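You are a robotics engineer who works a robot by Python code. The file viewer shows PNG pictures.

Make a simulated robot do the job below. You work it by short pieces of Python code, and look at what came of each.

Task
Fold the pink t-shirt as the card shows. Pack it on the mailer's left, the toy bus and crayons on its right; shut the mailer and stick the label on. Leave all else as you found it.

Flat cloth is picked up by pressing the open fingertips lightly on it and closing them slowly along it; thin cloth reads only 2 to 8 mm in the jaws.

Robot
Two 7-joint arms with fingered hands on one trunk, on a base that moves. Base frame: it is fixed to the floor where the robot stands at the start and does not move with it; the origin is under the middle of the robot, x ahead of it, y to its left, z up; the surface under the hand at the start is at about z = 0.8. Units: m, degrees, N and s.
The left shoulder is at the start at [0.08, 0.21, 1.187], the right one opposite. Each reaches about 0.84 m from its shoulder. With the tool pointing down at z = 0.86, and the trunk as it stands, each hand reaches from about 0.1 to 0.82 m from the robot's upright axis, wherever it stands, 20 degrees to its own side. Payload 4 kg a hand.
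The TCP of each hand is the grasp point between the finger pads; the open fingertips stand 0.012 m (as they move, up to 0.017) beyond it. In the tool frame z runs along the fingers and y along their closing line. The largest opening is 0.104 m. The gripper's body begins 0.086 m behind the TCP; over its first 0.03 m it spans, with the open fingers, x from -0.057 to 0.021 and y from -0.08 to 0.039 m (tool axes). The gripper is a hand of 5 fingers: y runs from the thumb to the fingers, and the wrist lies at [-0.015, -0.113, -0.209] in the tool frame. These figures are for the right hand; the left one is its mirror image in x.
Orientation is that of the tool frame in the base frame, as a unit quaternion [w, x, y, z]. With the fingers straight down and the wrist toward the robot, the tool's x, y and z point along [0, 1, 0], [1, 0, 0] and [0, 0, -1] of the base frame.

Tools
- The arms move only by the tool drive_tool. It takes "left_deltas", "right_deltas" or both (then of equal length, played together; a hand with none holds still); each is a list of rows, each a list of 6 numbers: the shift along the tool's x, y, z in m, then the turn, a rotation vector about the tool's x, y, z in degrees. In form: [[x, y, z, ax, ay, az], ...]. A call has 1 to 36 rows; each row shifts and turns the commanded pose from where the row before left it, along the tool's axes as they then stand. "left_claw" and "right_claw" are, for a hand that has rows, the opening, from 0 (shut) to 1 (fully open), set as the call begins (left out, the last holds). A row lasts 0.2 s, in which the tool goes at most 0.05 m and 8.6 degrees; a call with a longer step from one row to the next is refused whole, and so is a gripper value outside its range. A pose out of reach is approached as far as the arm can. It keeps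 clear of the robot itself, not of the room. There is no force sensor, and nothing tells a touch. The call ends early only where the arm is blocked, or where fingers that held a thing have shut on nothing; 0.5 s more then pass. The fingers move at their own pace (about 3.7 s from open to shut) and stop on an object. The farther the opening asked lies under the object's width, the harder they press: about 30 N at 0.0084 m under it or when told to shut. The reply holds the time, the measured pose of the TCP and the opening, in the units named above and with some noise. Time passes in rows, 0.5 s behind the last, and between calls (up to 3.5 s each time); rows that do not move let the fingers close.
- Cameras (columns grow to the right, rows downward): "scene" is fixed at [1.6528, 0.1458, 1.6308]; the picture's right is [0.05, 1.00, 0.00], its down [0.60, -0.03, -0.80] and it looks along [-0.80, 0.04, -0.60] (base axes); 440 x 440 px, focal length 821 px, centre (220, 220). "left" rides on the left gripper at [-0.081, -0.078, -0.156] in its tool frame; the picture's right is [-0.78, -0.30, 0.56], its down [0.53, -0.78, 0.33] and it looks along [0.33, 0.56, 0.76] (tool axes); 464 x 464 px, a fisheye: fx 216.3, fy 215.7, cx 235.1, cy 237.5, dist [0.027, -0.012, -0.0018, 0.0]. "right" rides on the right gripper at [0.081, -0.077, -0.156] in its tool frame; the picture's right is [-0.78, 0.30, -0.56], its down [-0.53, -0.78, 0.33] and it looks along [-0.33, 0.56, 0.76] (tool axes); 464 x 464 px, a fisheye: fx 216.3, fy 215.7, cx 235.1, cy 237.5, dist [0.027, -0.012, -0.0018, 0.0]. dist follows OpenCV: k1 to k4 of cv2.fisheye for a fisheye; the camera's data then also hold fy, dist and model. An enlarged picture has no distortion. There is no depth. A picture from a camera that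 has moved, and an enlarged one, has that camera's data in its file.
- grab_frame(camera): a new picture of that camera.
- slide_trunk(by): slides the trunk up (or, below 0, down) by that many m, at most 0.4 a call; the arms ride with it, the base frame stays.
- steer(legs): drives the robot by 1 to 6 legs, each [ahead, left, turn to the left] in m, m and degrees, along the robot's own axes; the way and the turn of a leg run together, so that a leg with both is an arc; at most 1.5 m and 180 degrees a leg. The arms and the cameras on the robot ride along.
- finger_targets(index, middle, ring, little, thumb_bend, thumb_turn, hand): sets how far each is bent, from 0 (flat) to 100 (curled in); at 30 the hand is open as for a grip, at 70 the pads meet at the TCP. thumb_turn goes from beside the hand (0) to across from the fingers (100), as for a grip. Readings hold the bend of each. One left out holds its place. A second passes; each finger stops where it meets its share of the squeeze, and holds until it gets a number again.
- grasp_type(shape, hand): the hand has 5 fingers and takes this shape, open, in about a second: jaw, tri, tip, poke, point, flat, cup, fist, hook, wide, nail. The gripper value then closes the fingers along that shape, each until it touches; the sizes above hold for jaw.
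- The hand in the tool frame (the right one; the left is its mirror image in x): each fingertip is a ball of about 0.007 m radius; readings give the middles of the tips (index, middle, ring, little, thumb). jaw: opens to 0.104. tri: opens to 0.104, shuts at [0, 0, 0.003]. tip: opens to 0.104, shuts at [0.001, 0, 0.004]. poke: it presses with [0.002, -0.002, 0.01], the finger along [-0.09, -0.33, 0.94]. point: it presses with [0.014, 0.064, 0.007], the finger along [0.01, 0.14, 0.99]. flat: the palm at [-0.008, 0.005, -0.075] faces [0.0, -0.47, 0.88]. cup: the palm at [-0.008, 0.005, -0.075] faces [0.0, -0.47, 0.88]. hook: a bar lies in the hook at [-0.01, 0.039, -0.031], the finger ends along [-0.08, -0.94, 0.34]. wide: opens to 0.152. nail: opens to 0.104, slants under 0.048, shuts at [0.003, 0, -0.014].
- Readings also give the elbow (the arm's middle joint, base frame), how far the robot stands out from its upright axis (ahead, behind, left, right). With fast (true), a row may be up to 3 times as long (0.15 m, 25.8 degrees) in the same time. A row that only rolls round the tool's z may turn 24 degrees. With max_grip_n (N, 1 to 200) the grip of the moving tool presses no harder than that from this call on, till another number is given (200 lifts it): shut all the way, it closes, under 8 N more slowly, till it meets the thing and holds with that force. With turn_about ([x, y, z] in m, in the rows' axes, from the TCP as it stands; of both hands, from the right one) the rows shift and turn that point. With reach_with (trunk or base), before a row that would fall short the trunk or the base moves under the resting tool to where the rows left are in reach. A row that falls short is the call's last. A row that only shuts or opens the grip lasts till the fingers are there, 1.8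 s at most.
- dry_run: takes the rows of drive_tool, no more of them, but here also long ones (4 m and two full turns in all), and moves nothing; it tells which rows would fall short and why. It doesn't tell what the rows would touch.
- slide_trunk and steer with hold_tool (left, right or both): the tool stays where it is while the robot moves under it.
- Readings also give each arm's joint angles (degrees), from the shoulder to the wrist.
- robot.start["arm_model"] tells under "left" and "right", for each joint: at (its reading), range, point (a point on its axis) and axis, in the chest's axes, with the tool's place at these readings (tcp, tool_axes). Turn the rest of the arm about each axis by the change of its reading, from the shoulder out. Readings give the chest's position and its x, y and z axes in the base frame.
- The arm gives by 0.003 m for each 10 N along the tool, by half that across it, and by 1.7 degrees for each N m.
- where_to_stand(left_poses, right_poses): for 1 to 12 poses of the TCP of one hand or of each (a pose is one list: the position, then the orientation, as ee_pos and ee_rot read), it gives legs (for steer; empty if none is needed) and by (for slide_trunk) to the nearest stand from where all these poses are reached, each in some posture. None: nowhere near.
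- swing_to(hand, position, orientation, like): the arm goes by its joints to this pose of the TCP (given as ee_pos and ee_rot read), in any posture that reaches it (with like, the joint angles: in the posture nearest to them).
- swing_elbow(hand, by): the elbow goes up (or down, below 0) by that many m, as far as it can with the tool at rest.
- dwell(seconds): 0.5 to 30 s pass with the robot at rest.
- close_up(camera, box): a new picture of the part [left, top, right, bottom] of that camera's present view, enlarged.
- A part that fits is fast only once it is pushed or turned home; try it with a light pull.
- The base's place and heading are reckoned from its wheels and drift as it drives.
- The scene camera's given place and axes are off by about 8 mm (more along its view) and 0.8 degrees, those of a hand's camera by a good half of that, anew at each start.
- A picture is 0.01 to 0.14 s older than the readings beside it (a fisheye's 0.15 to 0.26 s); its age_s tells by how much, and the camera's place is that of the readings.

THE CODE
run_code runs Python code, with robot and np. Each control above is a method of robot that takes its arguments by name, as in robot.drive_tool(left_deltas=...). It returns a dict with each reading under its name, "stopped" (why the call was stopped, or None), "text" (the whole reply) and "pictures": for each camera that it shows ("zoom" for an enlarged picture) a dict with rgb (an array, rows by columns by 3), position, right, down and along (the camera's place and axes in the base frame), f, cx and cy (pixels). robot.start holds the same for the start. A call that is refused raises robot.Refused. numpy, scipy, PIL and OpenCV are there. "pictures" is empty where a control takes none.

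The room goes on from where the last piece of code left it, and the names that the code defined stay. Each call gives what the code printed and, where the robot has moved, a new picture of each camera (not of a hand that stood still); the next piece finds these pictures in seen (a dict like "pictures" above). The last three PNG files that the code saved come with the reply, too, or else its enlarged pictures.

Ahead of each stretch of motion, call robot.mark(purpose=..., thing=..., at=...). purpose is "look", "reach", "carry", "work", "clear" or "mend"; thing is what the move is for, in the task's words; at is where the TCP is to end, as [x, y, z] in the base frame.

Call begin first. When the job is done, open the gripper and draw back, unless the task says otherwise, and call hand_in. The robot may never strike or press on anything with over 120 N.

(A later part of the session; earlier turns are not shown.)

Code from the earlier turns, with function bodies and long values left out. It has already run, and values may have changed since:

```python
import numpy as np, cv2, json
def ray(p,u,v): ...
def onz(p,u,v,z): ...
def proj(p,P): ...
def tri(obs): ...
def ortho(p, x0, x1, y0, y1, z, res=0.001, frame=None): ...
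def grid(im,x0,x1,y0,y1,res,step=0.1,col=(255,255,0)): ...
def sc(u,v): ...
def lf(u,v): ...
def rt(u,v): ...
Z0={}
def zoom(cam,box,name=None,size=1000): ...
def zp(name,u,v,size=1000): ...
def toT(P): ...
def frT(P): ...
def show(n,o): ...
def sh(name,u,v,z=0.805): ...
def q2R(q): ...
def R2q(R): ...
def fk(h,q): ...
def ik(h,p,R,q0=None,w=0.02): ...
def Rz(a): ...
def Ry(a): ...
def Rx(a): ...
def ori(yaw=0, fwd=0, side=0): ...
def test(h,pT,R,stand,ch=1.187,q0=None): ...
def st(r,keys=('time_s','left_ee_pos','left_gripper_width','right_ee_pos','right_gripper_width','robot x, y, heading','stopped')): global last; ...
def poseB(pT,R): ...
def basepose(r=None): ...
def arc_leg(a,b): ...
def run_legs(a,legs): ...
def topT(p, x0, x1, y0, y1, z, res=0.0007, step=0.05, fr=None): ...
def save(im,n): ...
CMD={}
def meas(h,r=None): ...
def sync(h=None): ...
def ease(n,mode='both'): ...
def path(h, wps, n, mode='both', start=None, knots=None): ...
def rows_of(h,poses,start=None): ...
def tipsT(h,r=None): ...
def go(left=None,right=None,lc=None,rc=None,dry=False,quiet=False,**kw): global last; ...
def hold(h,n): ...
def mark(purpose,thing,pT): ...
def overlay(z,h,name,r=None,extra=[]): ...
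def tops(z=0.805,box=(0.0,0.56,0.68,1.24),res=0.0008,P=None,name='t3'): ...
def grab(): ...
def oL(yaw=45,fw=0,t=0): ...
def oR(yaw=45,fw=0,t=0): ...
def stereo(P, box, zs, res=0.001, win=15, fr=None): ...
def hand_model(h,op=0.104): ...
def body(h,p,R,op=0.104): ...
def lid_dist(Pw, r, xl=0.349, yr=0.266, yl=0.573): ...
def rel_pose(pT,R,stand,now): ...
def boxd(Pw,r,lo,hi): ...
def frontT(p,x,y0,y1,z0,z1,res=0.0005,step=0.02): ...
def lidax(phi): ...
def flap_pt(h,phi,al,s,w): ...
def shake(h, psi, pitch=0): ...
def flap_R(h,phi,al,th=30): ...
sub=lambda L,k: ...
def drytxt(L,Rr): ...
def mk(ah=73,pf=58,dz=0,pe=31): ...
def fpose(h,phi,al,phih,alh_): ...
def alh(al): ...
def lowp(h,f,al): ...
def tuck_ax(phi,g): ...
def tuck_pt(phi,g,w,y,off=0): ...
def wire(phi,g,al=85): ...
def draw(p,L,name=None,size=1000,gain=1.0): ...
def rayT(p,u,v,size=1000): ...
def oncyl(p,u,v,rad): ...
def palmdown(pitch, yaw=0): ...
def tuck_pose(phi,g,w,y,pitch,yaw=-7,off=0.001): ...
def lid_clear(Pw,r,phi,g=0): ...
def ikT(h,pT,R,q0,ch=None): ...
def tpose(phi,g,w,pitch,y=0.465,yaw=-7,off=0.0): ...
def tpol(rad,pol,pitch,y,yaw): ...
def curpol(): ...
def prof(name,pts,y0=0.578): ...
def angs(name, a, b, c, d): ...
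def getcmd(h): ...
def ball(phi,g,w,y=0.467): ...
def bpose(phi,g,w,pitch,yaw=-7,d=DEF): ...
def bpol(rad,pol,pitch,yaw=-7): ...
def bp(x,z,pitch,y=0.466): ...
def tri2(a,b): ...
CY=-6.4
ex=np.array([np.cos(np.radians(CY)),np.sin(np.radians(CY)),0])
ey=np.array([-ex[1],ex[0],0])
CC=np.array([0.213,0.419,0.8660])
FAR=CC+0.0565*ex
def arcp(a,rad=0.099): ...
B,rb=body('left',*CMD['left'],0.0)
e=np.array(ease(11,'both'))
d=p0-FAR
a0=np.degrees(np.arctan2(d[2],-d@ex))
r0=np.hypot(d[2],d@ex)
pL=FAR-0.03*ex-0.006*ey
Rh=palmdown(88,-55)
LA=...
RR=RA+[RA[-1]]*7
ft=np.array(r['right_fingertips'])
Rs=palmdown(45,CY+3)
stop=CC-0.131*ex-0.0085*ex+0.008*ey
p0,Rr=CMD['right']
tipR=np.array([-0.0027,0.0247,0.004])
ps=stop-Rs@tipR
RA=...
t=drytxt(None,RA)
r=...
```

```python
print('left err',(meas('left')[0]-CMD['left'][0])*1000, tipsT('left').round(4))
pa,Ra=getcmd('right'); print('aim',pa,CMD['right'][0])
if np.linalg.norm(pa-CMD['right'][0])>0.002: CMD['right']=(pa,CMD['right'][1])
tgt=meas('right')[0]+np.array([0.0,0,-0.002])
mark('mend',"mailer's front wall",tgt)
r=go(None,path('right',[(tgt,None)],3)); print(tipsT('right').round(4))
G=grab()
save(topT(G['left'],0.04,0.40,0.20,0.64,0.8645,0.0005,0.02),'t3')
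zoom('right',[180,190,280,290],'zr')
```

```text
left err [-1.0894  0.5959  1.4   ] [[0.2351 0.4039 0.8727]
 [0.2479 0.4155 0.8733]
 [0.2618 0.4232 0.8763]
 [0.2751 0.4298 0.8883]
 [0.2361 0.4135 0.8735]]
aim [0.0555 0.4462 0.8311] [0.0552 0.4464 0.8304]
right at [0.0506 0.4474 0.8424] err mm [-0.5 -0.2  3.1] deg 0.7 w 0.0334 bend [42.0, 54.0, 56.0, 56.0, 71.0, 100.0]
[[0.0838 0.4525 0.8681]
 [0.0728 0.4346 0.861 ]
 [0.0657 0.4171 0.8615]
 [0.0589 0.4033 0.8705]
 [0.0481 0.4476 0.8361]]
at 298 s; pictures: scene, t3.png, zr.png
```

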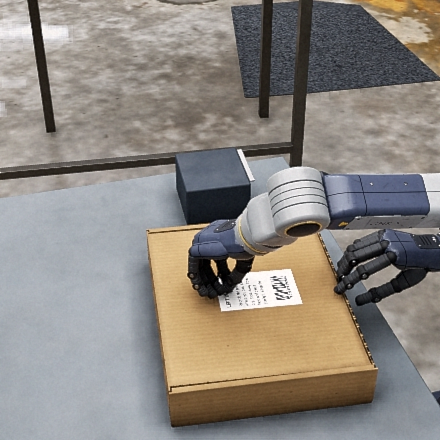

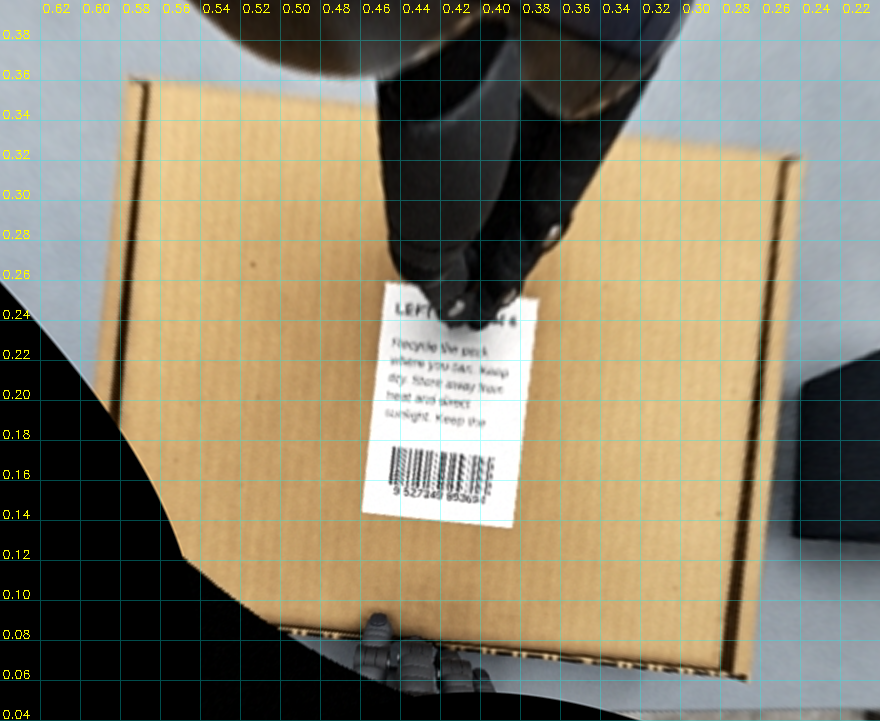

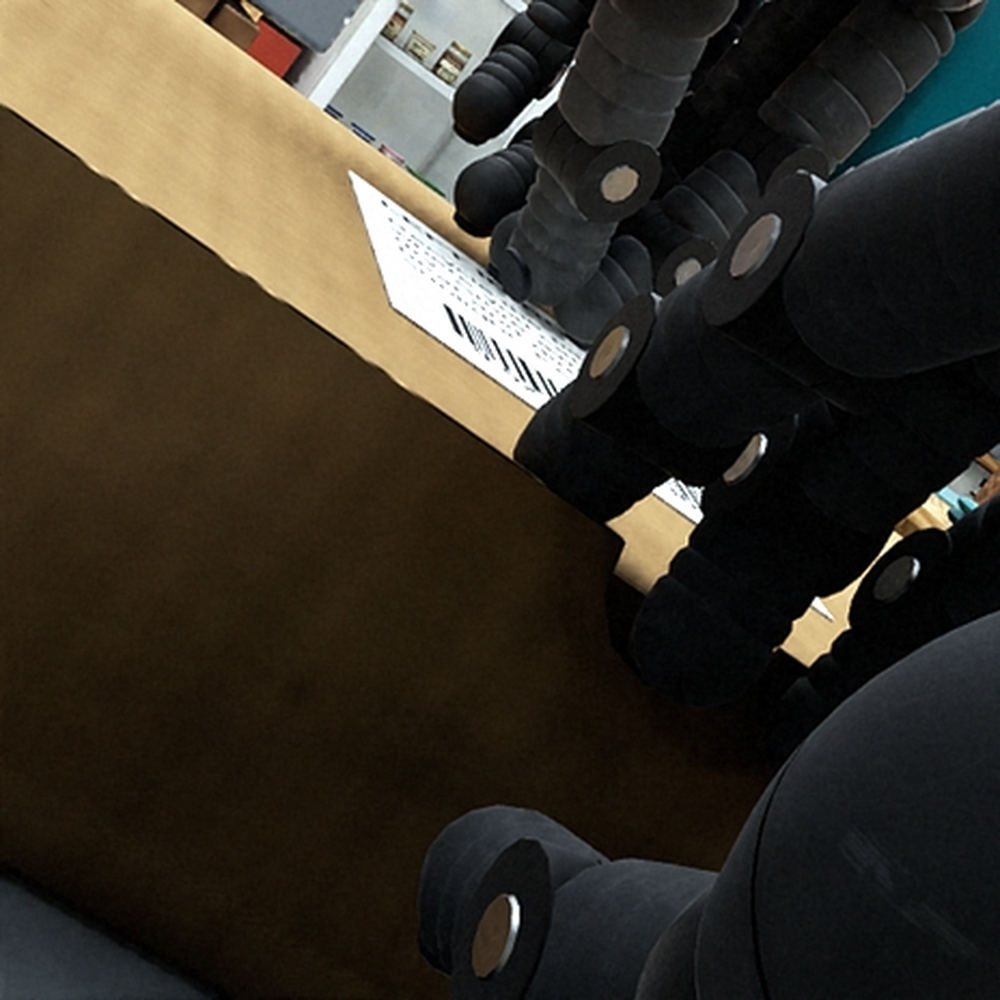

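```python
LC=np.array([0.1975,0.4155,0]); 
def zl(x): return 0.8738+0.025*(x-0.2387)
p0,Rr=CMD['left']
p1=p0.copy(); p1[2]=zl(p0[0])-0.0005
p2=p1-0.022*ex; p2[2]=zl(p2[0])-0.0005
LA=path('left',[(p1,Rr)],2)+path('left',[(p2,Rr)],5,start=(p1,Rr))
zoom('scene',[200,240,320,360],'za'); A0=Z0['za']['rgb'].copy()
mark('work',"label",p2)
r=go(LA,None); print(tipsT('left').round(4),'right err',(meas('right')[0]-CMD['right'][0])*1000)
zoom('scene',[200,240,320,360],'zb')
G=grab()
save(topT(G['left'],0.04,0.40,0.20,0.64,0.8645,0.0005,0.02),'t3')
```

```text
left at [0.2178 0.4126 0.8755] err mm [1.  0.1 2.7] deg 0.4 w 0.0 bend [71.0, 71.0, 71.0, 71.0, 71.0, 100.0]
[[0.2152 0.4068 0.8722]
 [0.2282 0.4174 0.8729]
 [0.2421 0.4251 0.876 ]
 [0.2554 0.4317 0.888 ]
 [0.2163 0.4155 0.8731]] right err [-0.593  -0.3851  3.1   ]
at 300 s; pictures: scene, left, za.png, zb.png, t3.png
```

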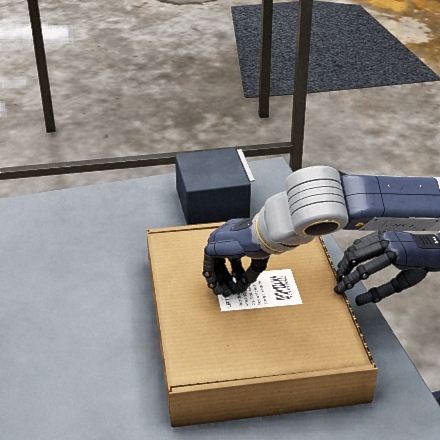

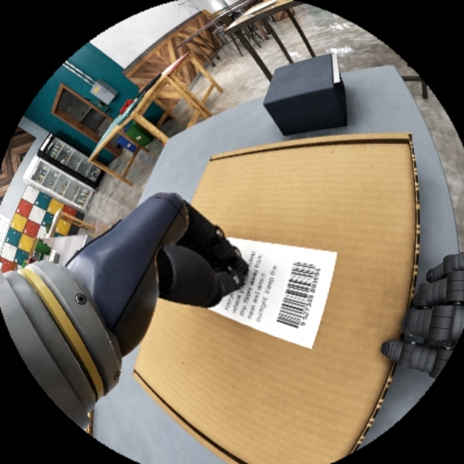

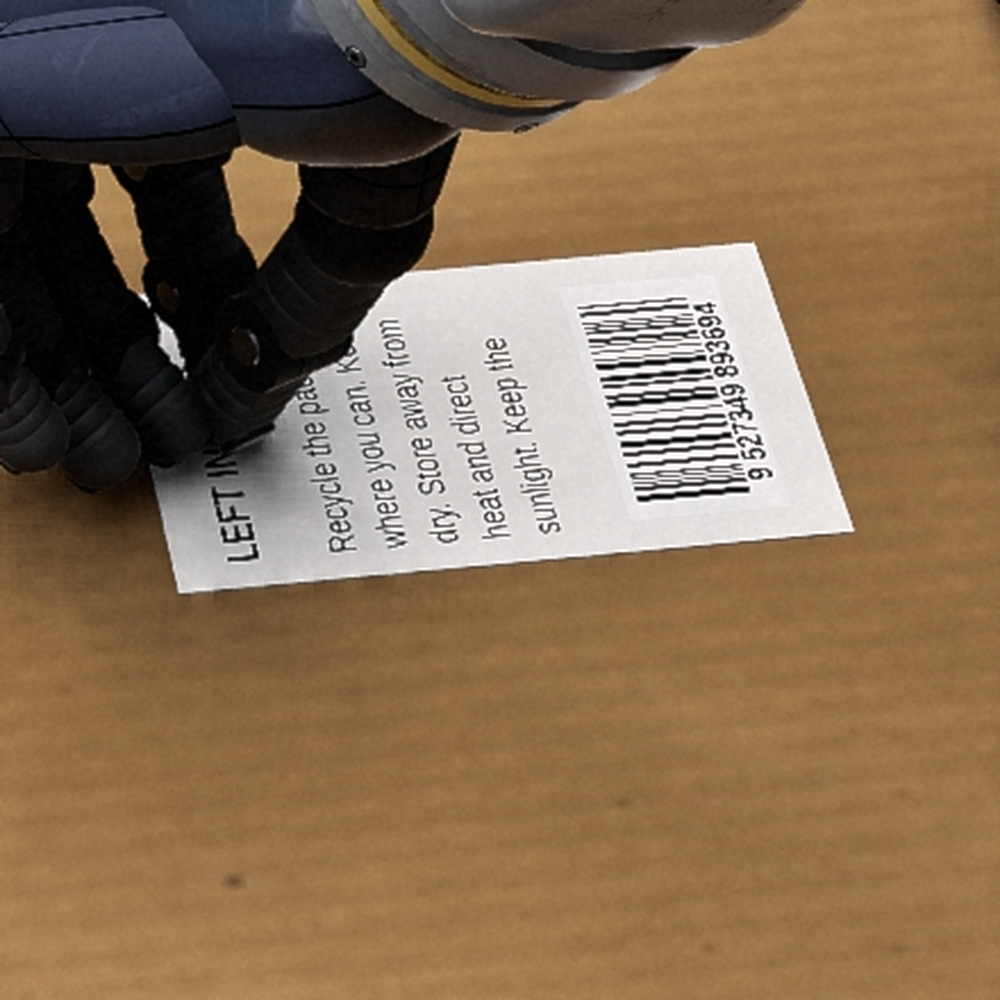

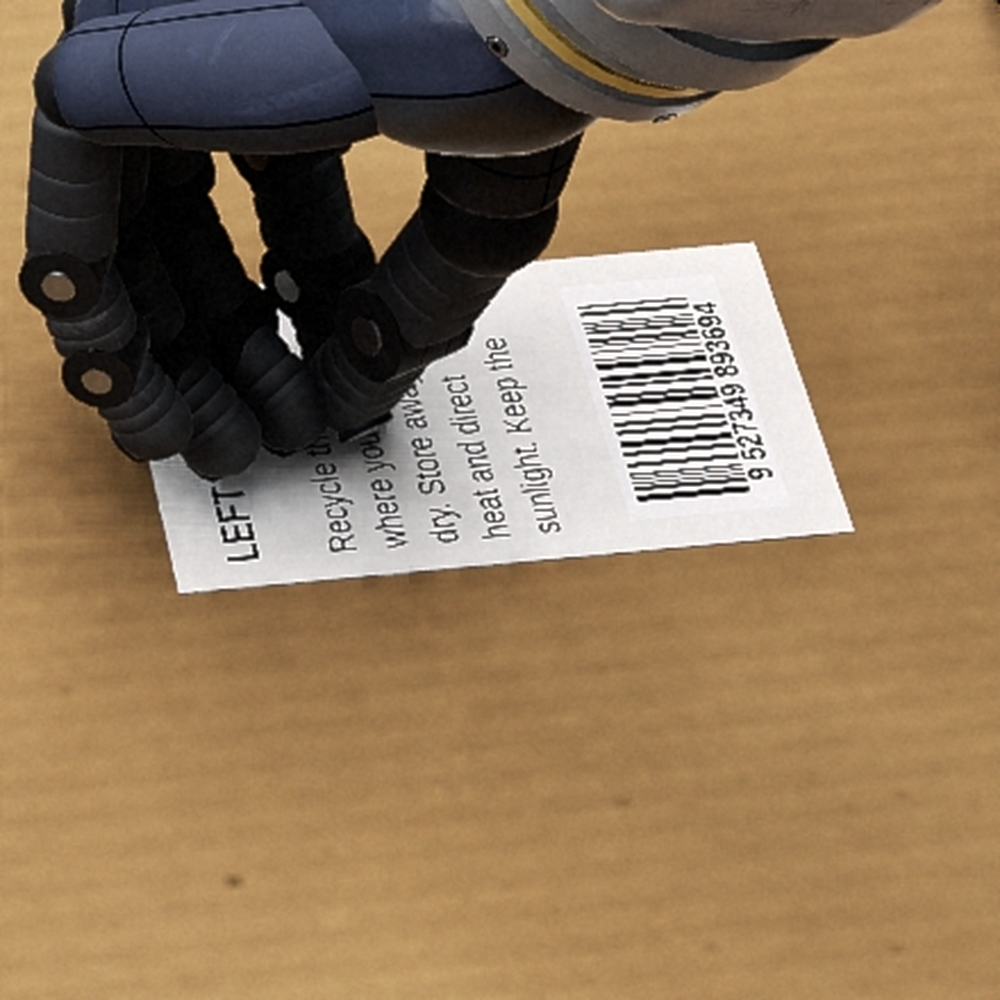

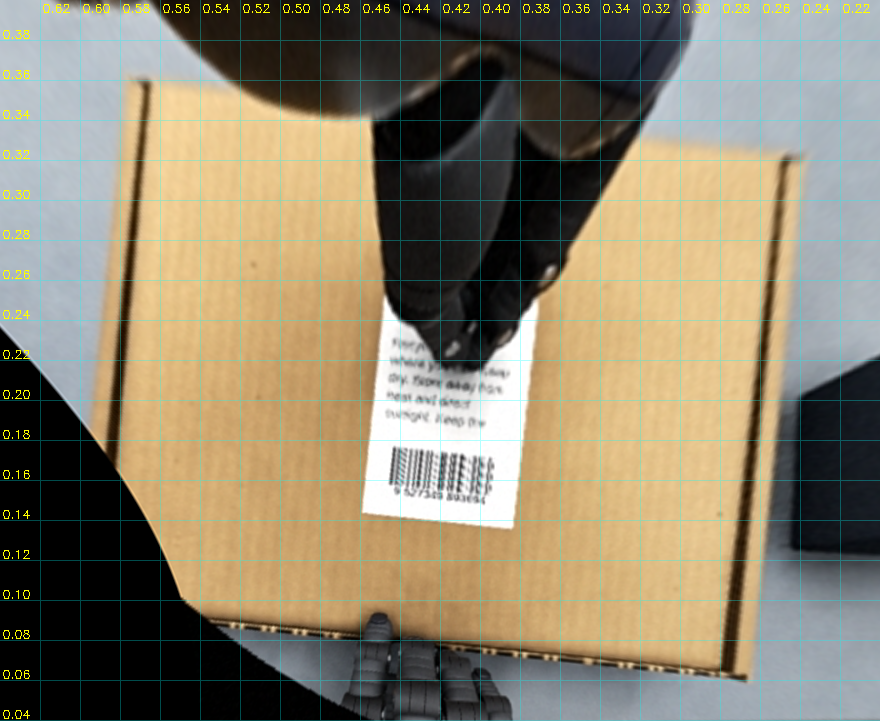

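```python
def lp(a,b,dz=0.0):
    p=LC+a*ex+b*ey; p[2]=zl(p[0])-0.0005+dz; return p
Rr=CMD['left'][1]
def stroke(b,start):
    A=path('left',[(lp(-0.05,start[1]*0.9+b*0.1,0.014),Rr),(lp(0.036,b,0.014),Rr),(lp(0.044,b),Rr)],9,start=(lp(*start),Rr),knots=[0.22,0.68,1])
    return A+path('left',[(lp(-0.058,b),Rr)],10,start=A[-1])
S1=path('left',[(lp(-0.058,-0.0006),Rr)],8)
S2=stroke(0.0245,(-0.058,-0.0006)); S3=stroke(-0.0245,(-0.058,0.0245))
Bq,rq=body('right',*meas('right'),0.033)
print(min(float((np.linalg.norm(body('left',*b,0)[0][:,None]-Bq[None],axis=2)-rb[:,None]-rq[None]).min()) for b in S1+S2+S3))
t=drytxt(S1+S2,None); t2=drytxt((S1+S2+S3)[1::2],None); print(t,t2)
if t.startswith('every') and t2.startswith('every'):
    mark('work',"label",S2[-1][0])
    r=go(S1+S2,None); print(tipsT('left').round(4)[:2],'right err',(meas('right')[0]-CMD['right'][0])*1000)
    zoom('scene',[200,240,320,360],'za')
    G=grab()
    save(topT(G['left'],0.04,0.40,0.20,0.64,0.8645,0.0005,0.02),'t3')
```

```text
0.036067000782517934
every row is in reach every row is in reach
left at [0.144  0.4451 0.8746] err mm [ 1.4 -1.2  3.7] deg 0.4 w 0.0 bend [70.0, 71.0, 71.0, 71.0, 71.0, 100.0]
[[0.1411 0.4379 0.8705]
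 [0.1543 0.4502 0.8711]] right err [-0.104  -0.4891  2.3   ]
at 306 s; pictures: scene, left, za.png, t3.png
```

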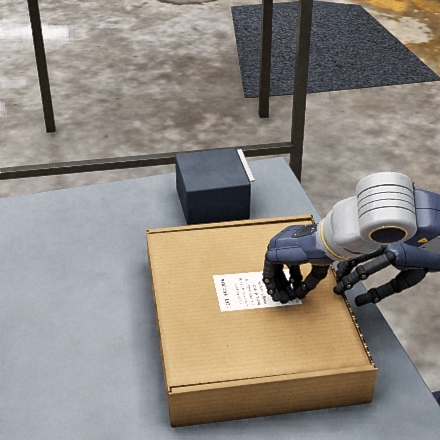

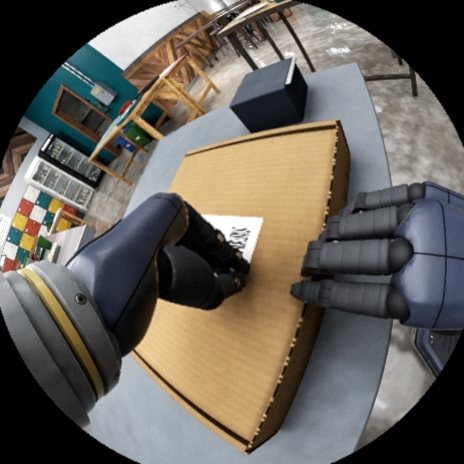

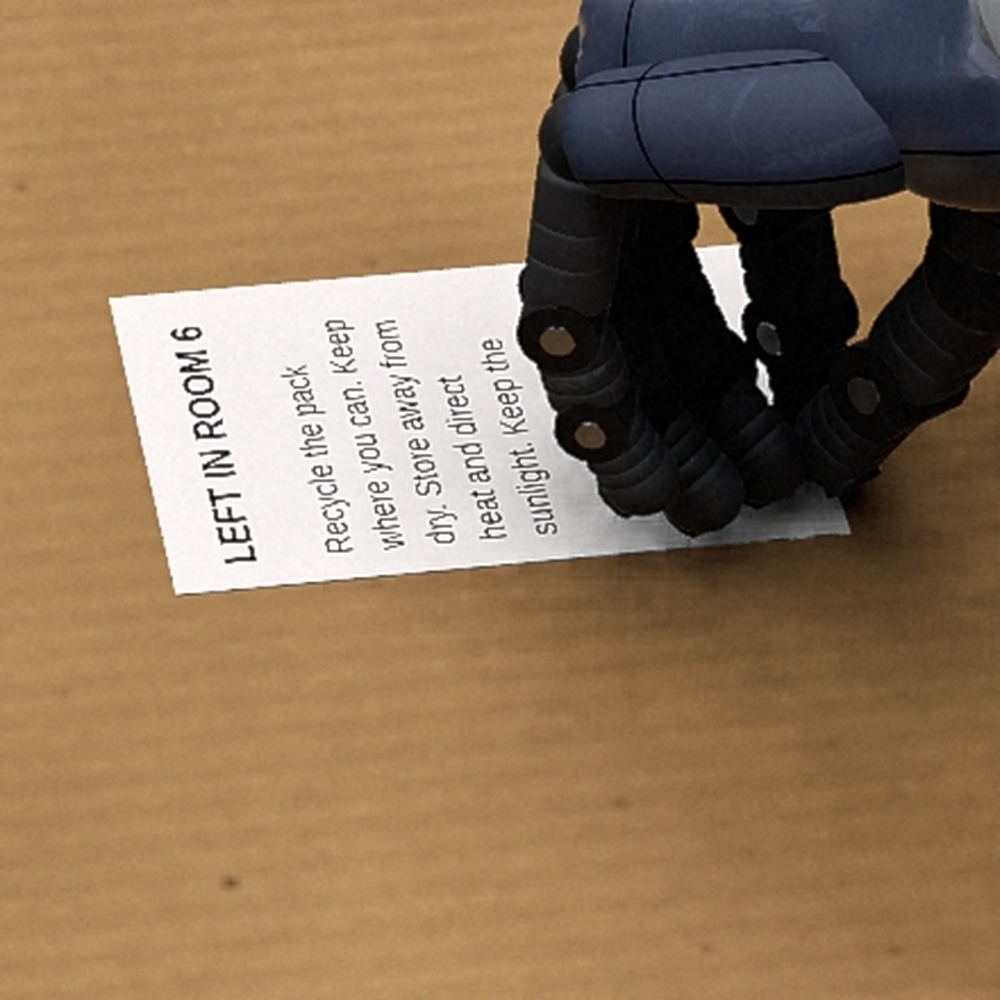

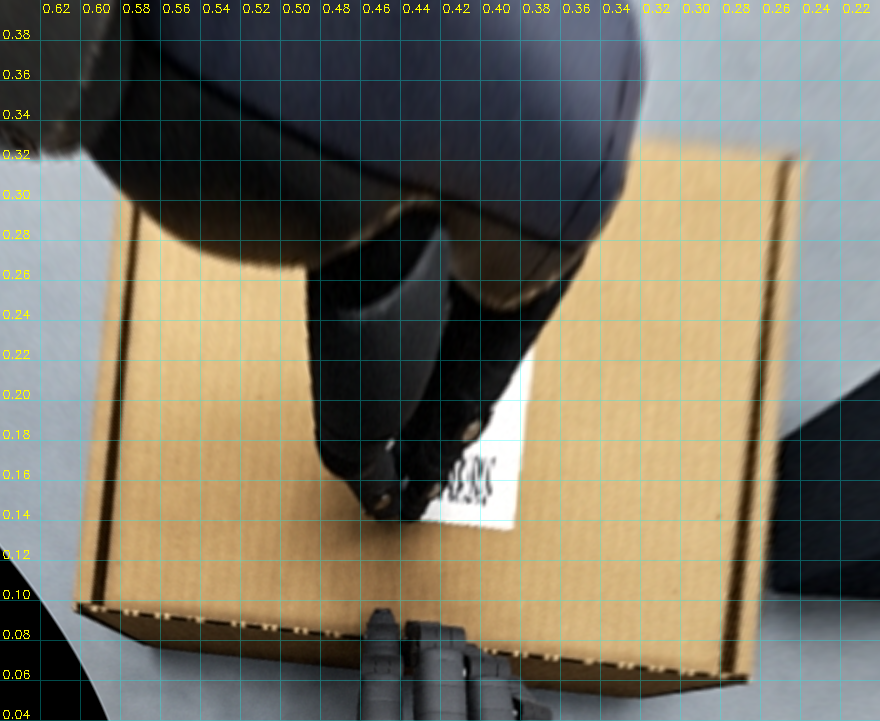

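```python
pe=S3[-1][0]
LUp=path('left',[(pe+np.array([0,0.005,0.03]),Rr),(pe+np.array([-0.005,0.05,0.075]),Rr)],8,start=S3[-1])
pr,Rq=CMD['right']
RUp=path('right',[(pr+np.array([-0.004,0,0.018]),Rq),(pr+np.array([-0.025,-0.03,0.045]),Rq),(pr+np.array([-0.03,-0.08,0.06]),Rq)],8)
t=drytxt(S3+LUp,hold('right',19)+RUp); print(t)
if t.startswith('every'):
    mark('work',"label",pe)
    r=go(S3,None); print(tipsT('left').round(4)[:2])
    mark('clear',"mailer",LUp[-1][0])
    r=go(LUp,RUp)
    zoom('scene',[135,195,395,440],'za')
```

```text
every row is in reach
left at [0.1391 0.397  0.8745] err mm [ 1.9 -0.7  3.7] deg 0.4 w 0.0 bend [70.0, 71.0, 71.0, 71.0, 71.0, 100.0]
[[0.1365 0.3897 0.8715]
 [0.1494 0.4021 0.871 ]]
left at [0.1323 0.4472 0.9464] err mm [ 0.1 -0.4  0.6] deg 0.2 w 0.0 bend [70.0, 71.0, 71.0, 71.0, 71.0, 100.0]
right at [0.0218 0.3669 0.8999] err mm [ 0.7 -0.8  0.6] deg 0.1 w 0.0307 bend [44.0, 54.0, 56.0, 56.0, 71.0, 100.0]
at 313 s; pictures: scene, right, left, za.png
```

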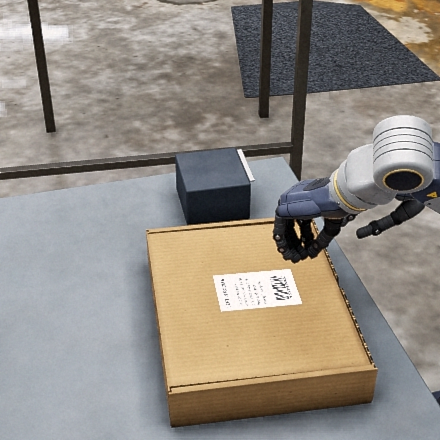

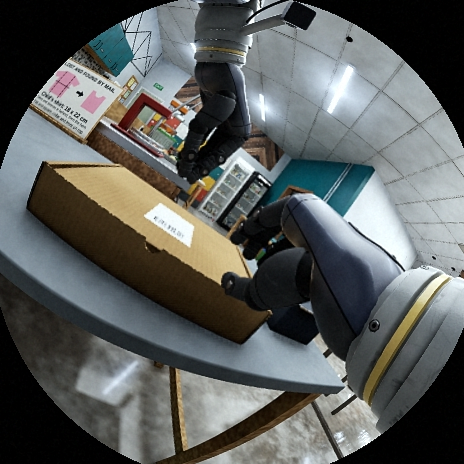

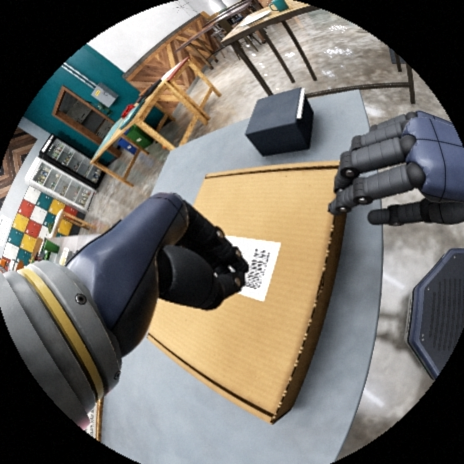

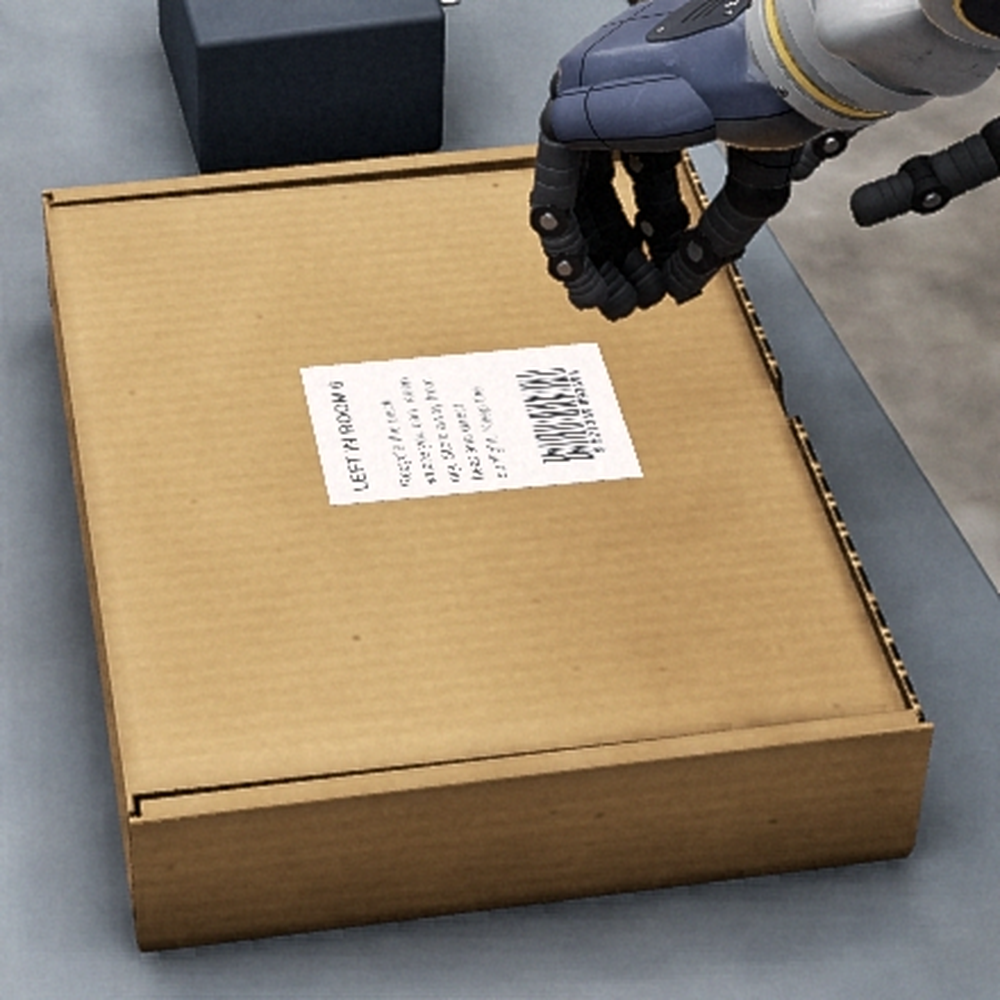

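```python
LA=path('left',[(np.array([0.07,0.65,1.02]),palmdown(72,-30))],16)
RA=path('right',[(np.array([0.015,0.22,1.0]),palmdown(58,10))],16)
t=drytxt(LA,RA); print(t)
if t.startswith('every'):
    mark('clear',"mailer",LA[-1][0])
    r=go(LA,RA,lc=1,rc=1,max_grip_n=200)
    r=robot.dwell(seconds=3); st(r)
    zoom('scene',[135,130,405,440],'za')
    zoom('scene',[205,245,315,335],'zb')
    G=grab(); tops(0.8645,(0.04,0.40,0.20,0.64),0.0006,G,'t3')
```

```text
every row is in reach
left at [0.0695 0.6488 1.0205] err mm [-0.5 -1.2  0.5] deg 0.3 w 0.1022 bend [31.0, 30.0, 30.0, 32.0, 30.0, 97.0]
right at [0.0154 0.2192 0.9998] err mm [ 0.4 -0.8 -0.2] deg 0.3 w 0.0979 bend [32.0, 30.0, 31.0, 30.0, 33.0, 97.0]
{'time_s': 319.6, 'left_ee_pos': [0.9822, 0.4077, 1.0204], 'left_gripper_width': 0.1022, 'right_ee_pos': [0.5509, 0.3714, 0.9997], 'right_gripper_width': 0.0979, 'robot x, y, heading': [0.6637, 0.8195, -78.1], 'stopped': None}
at 322 s; pictures: scene, right, left, za.png, zb.png, t3.png
```

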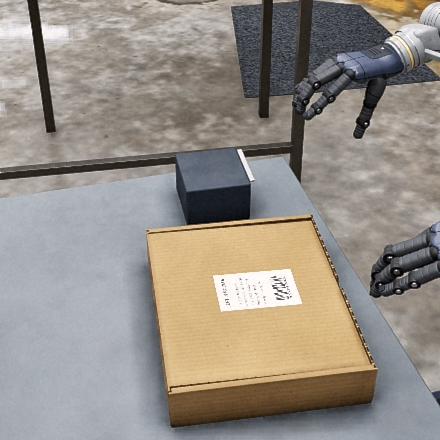

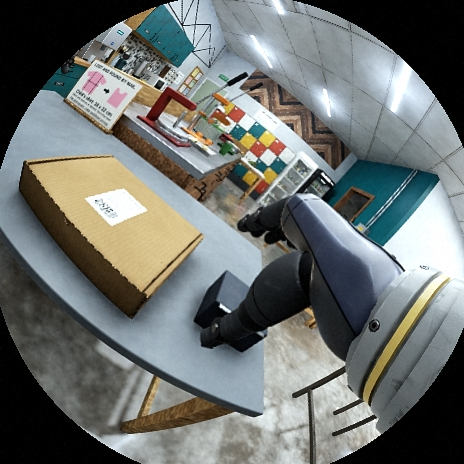

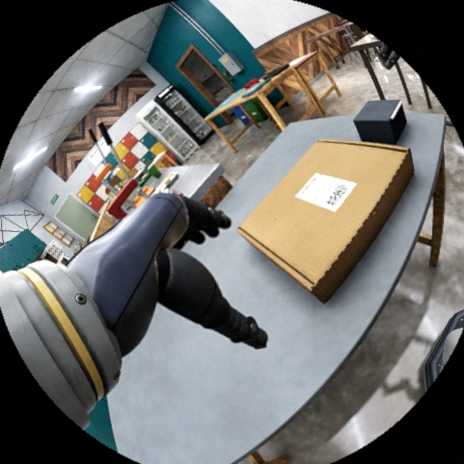

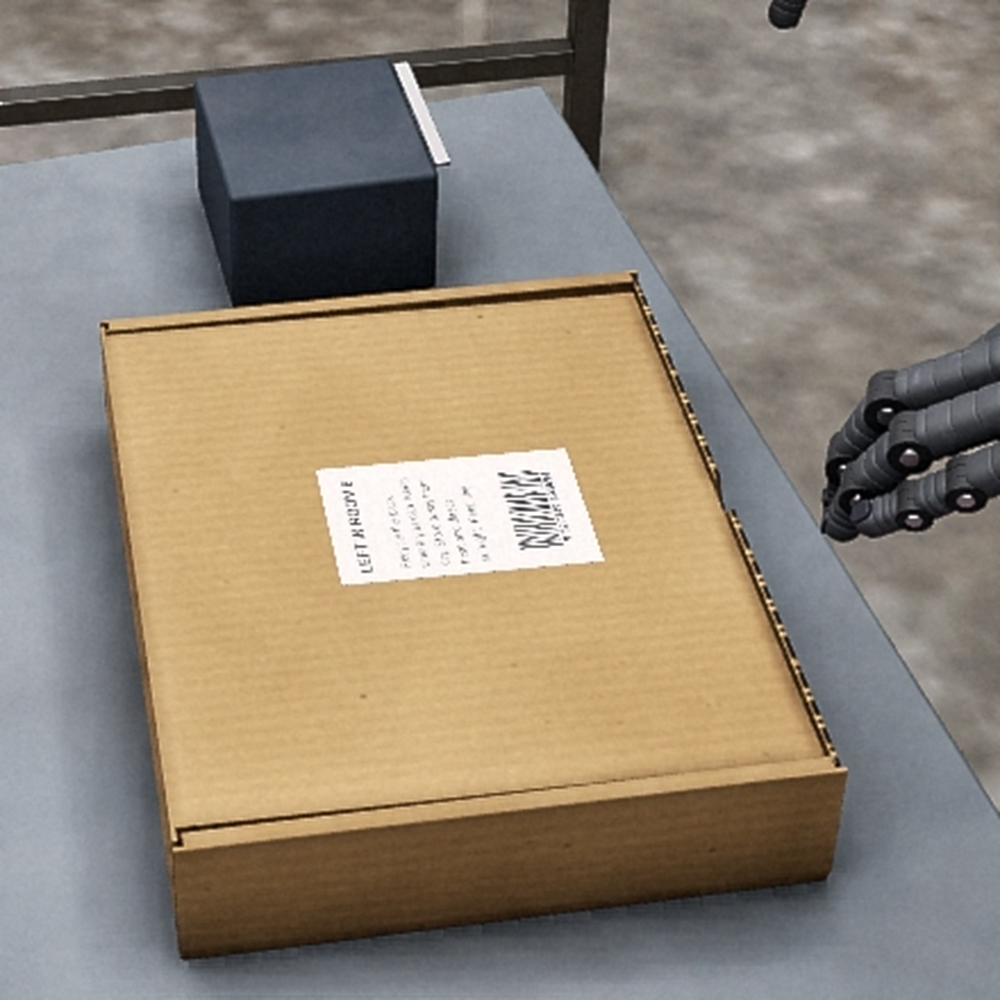

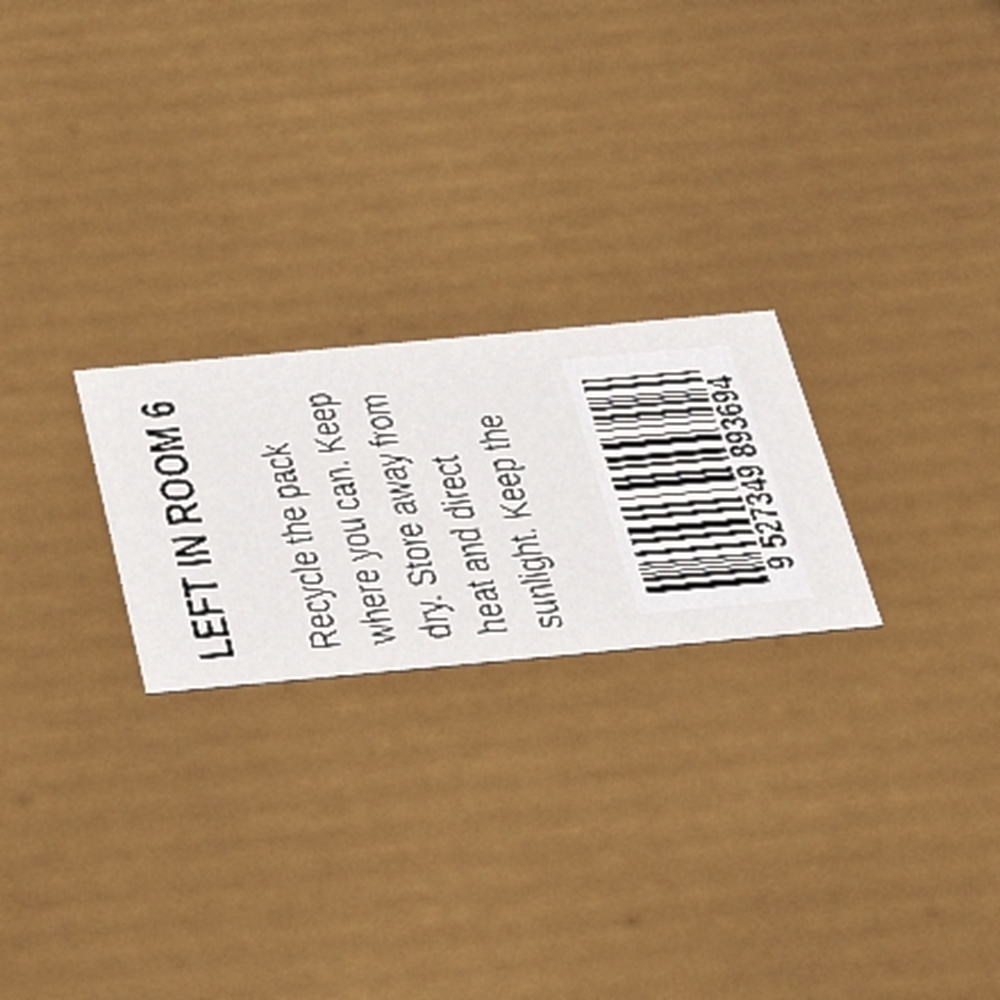

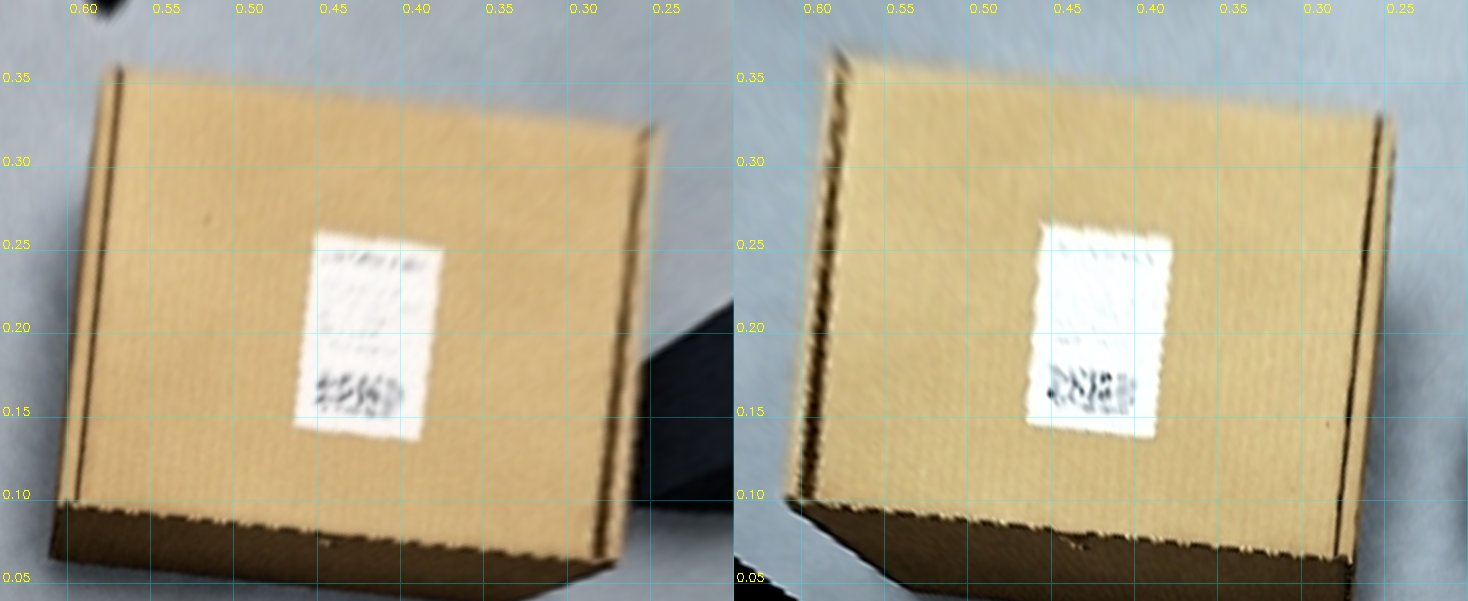

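Request:
hand_in()

```text
Handed in.
```

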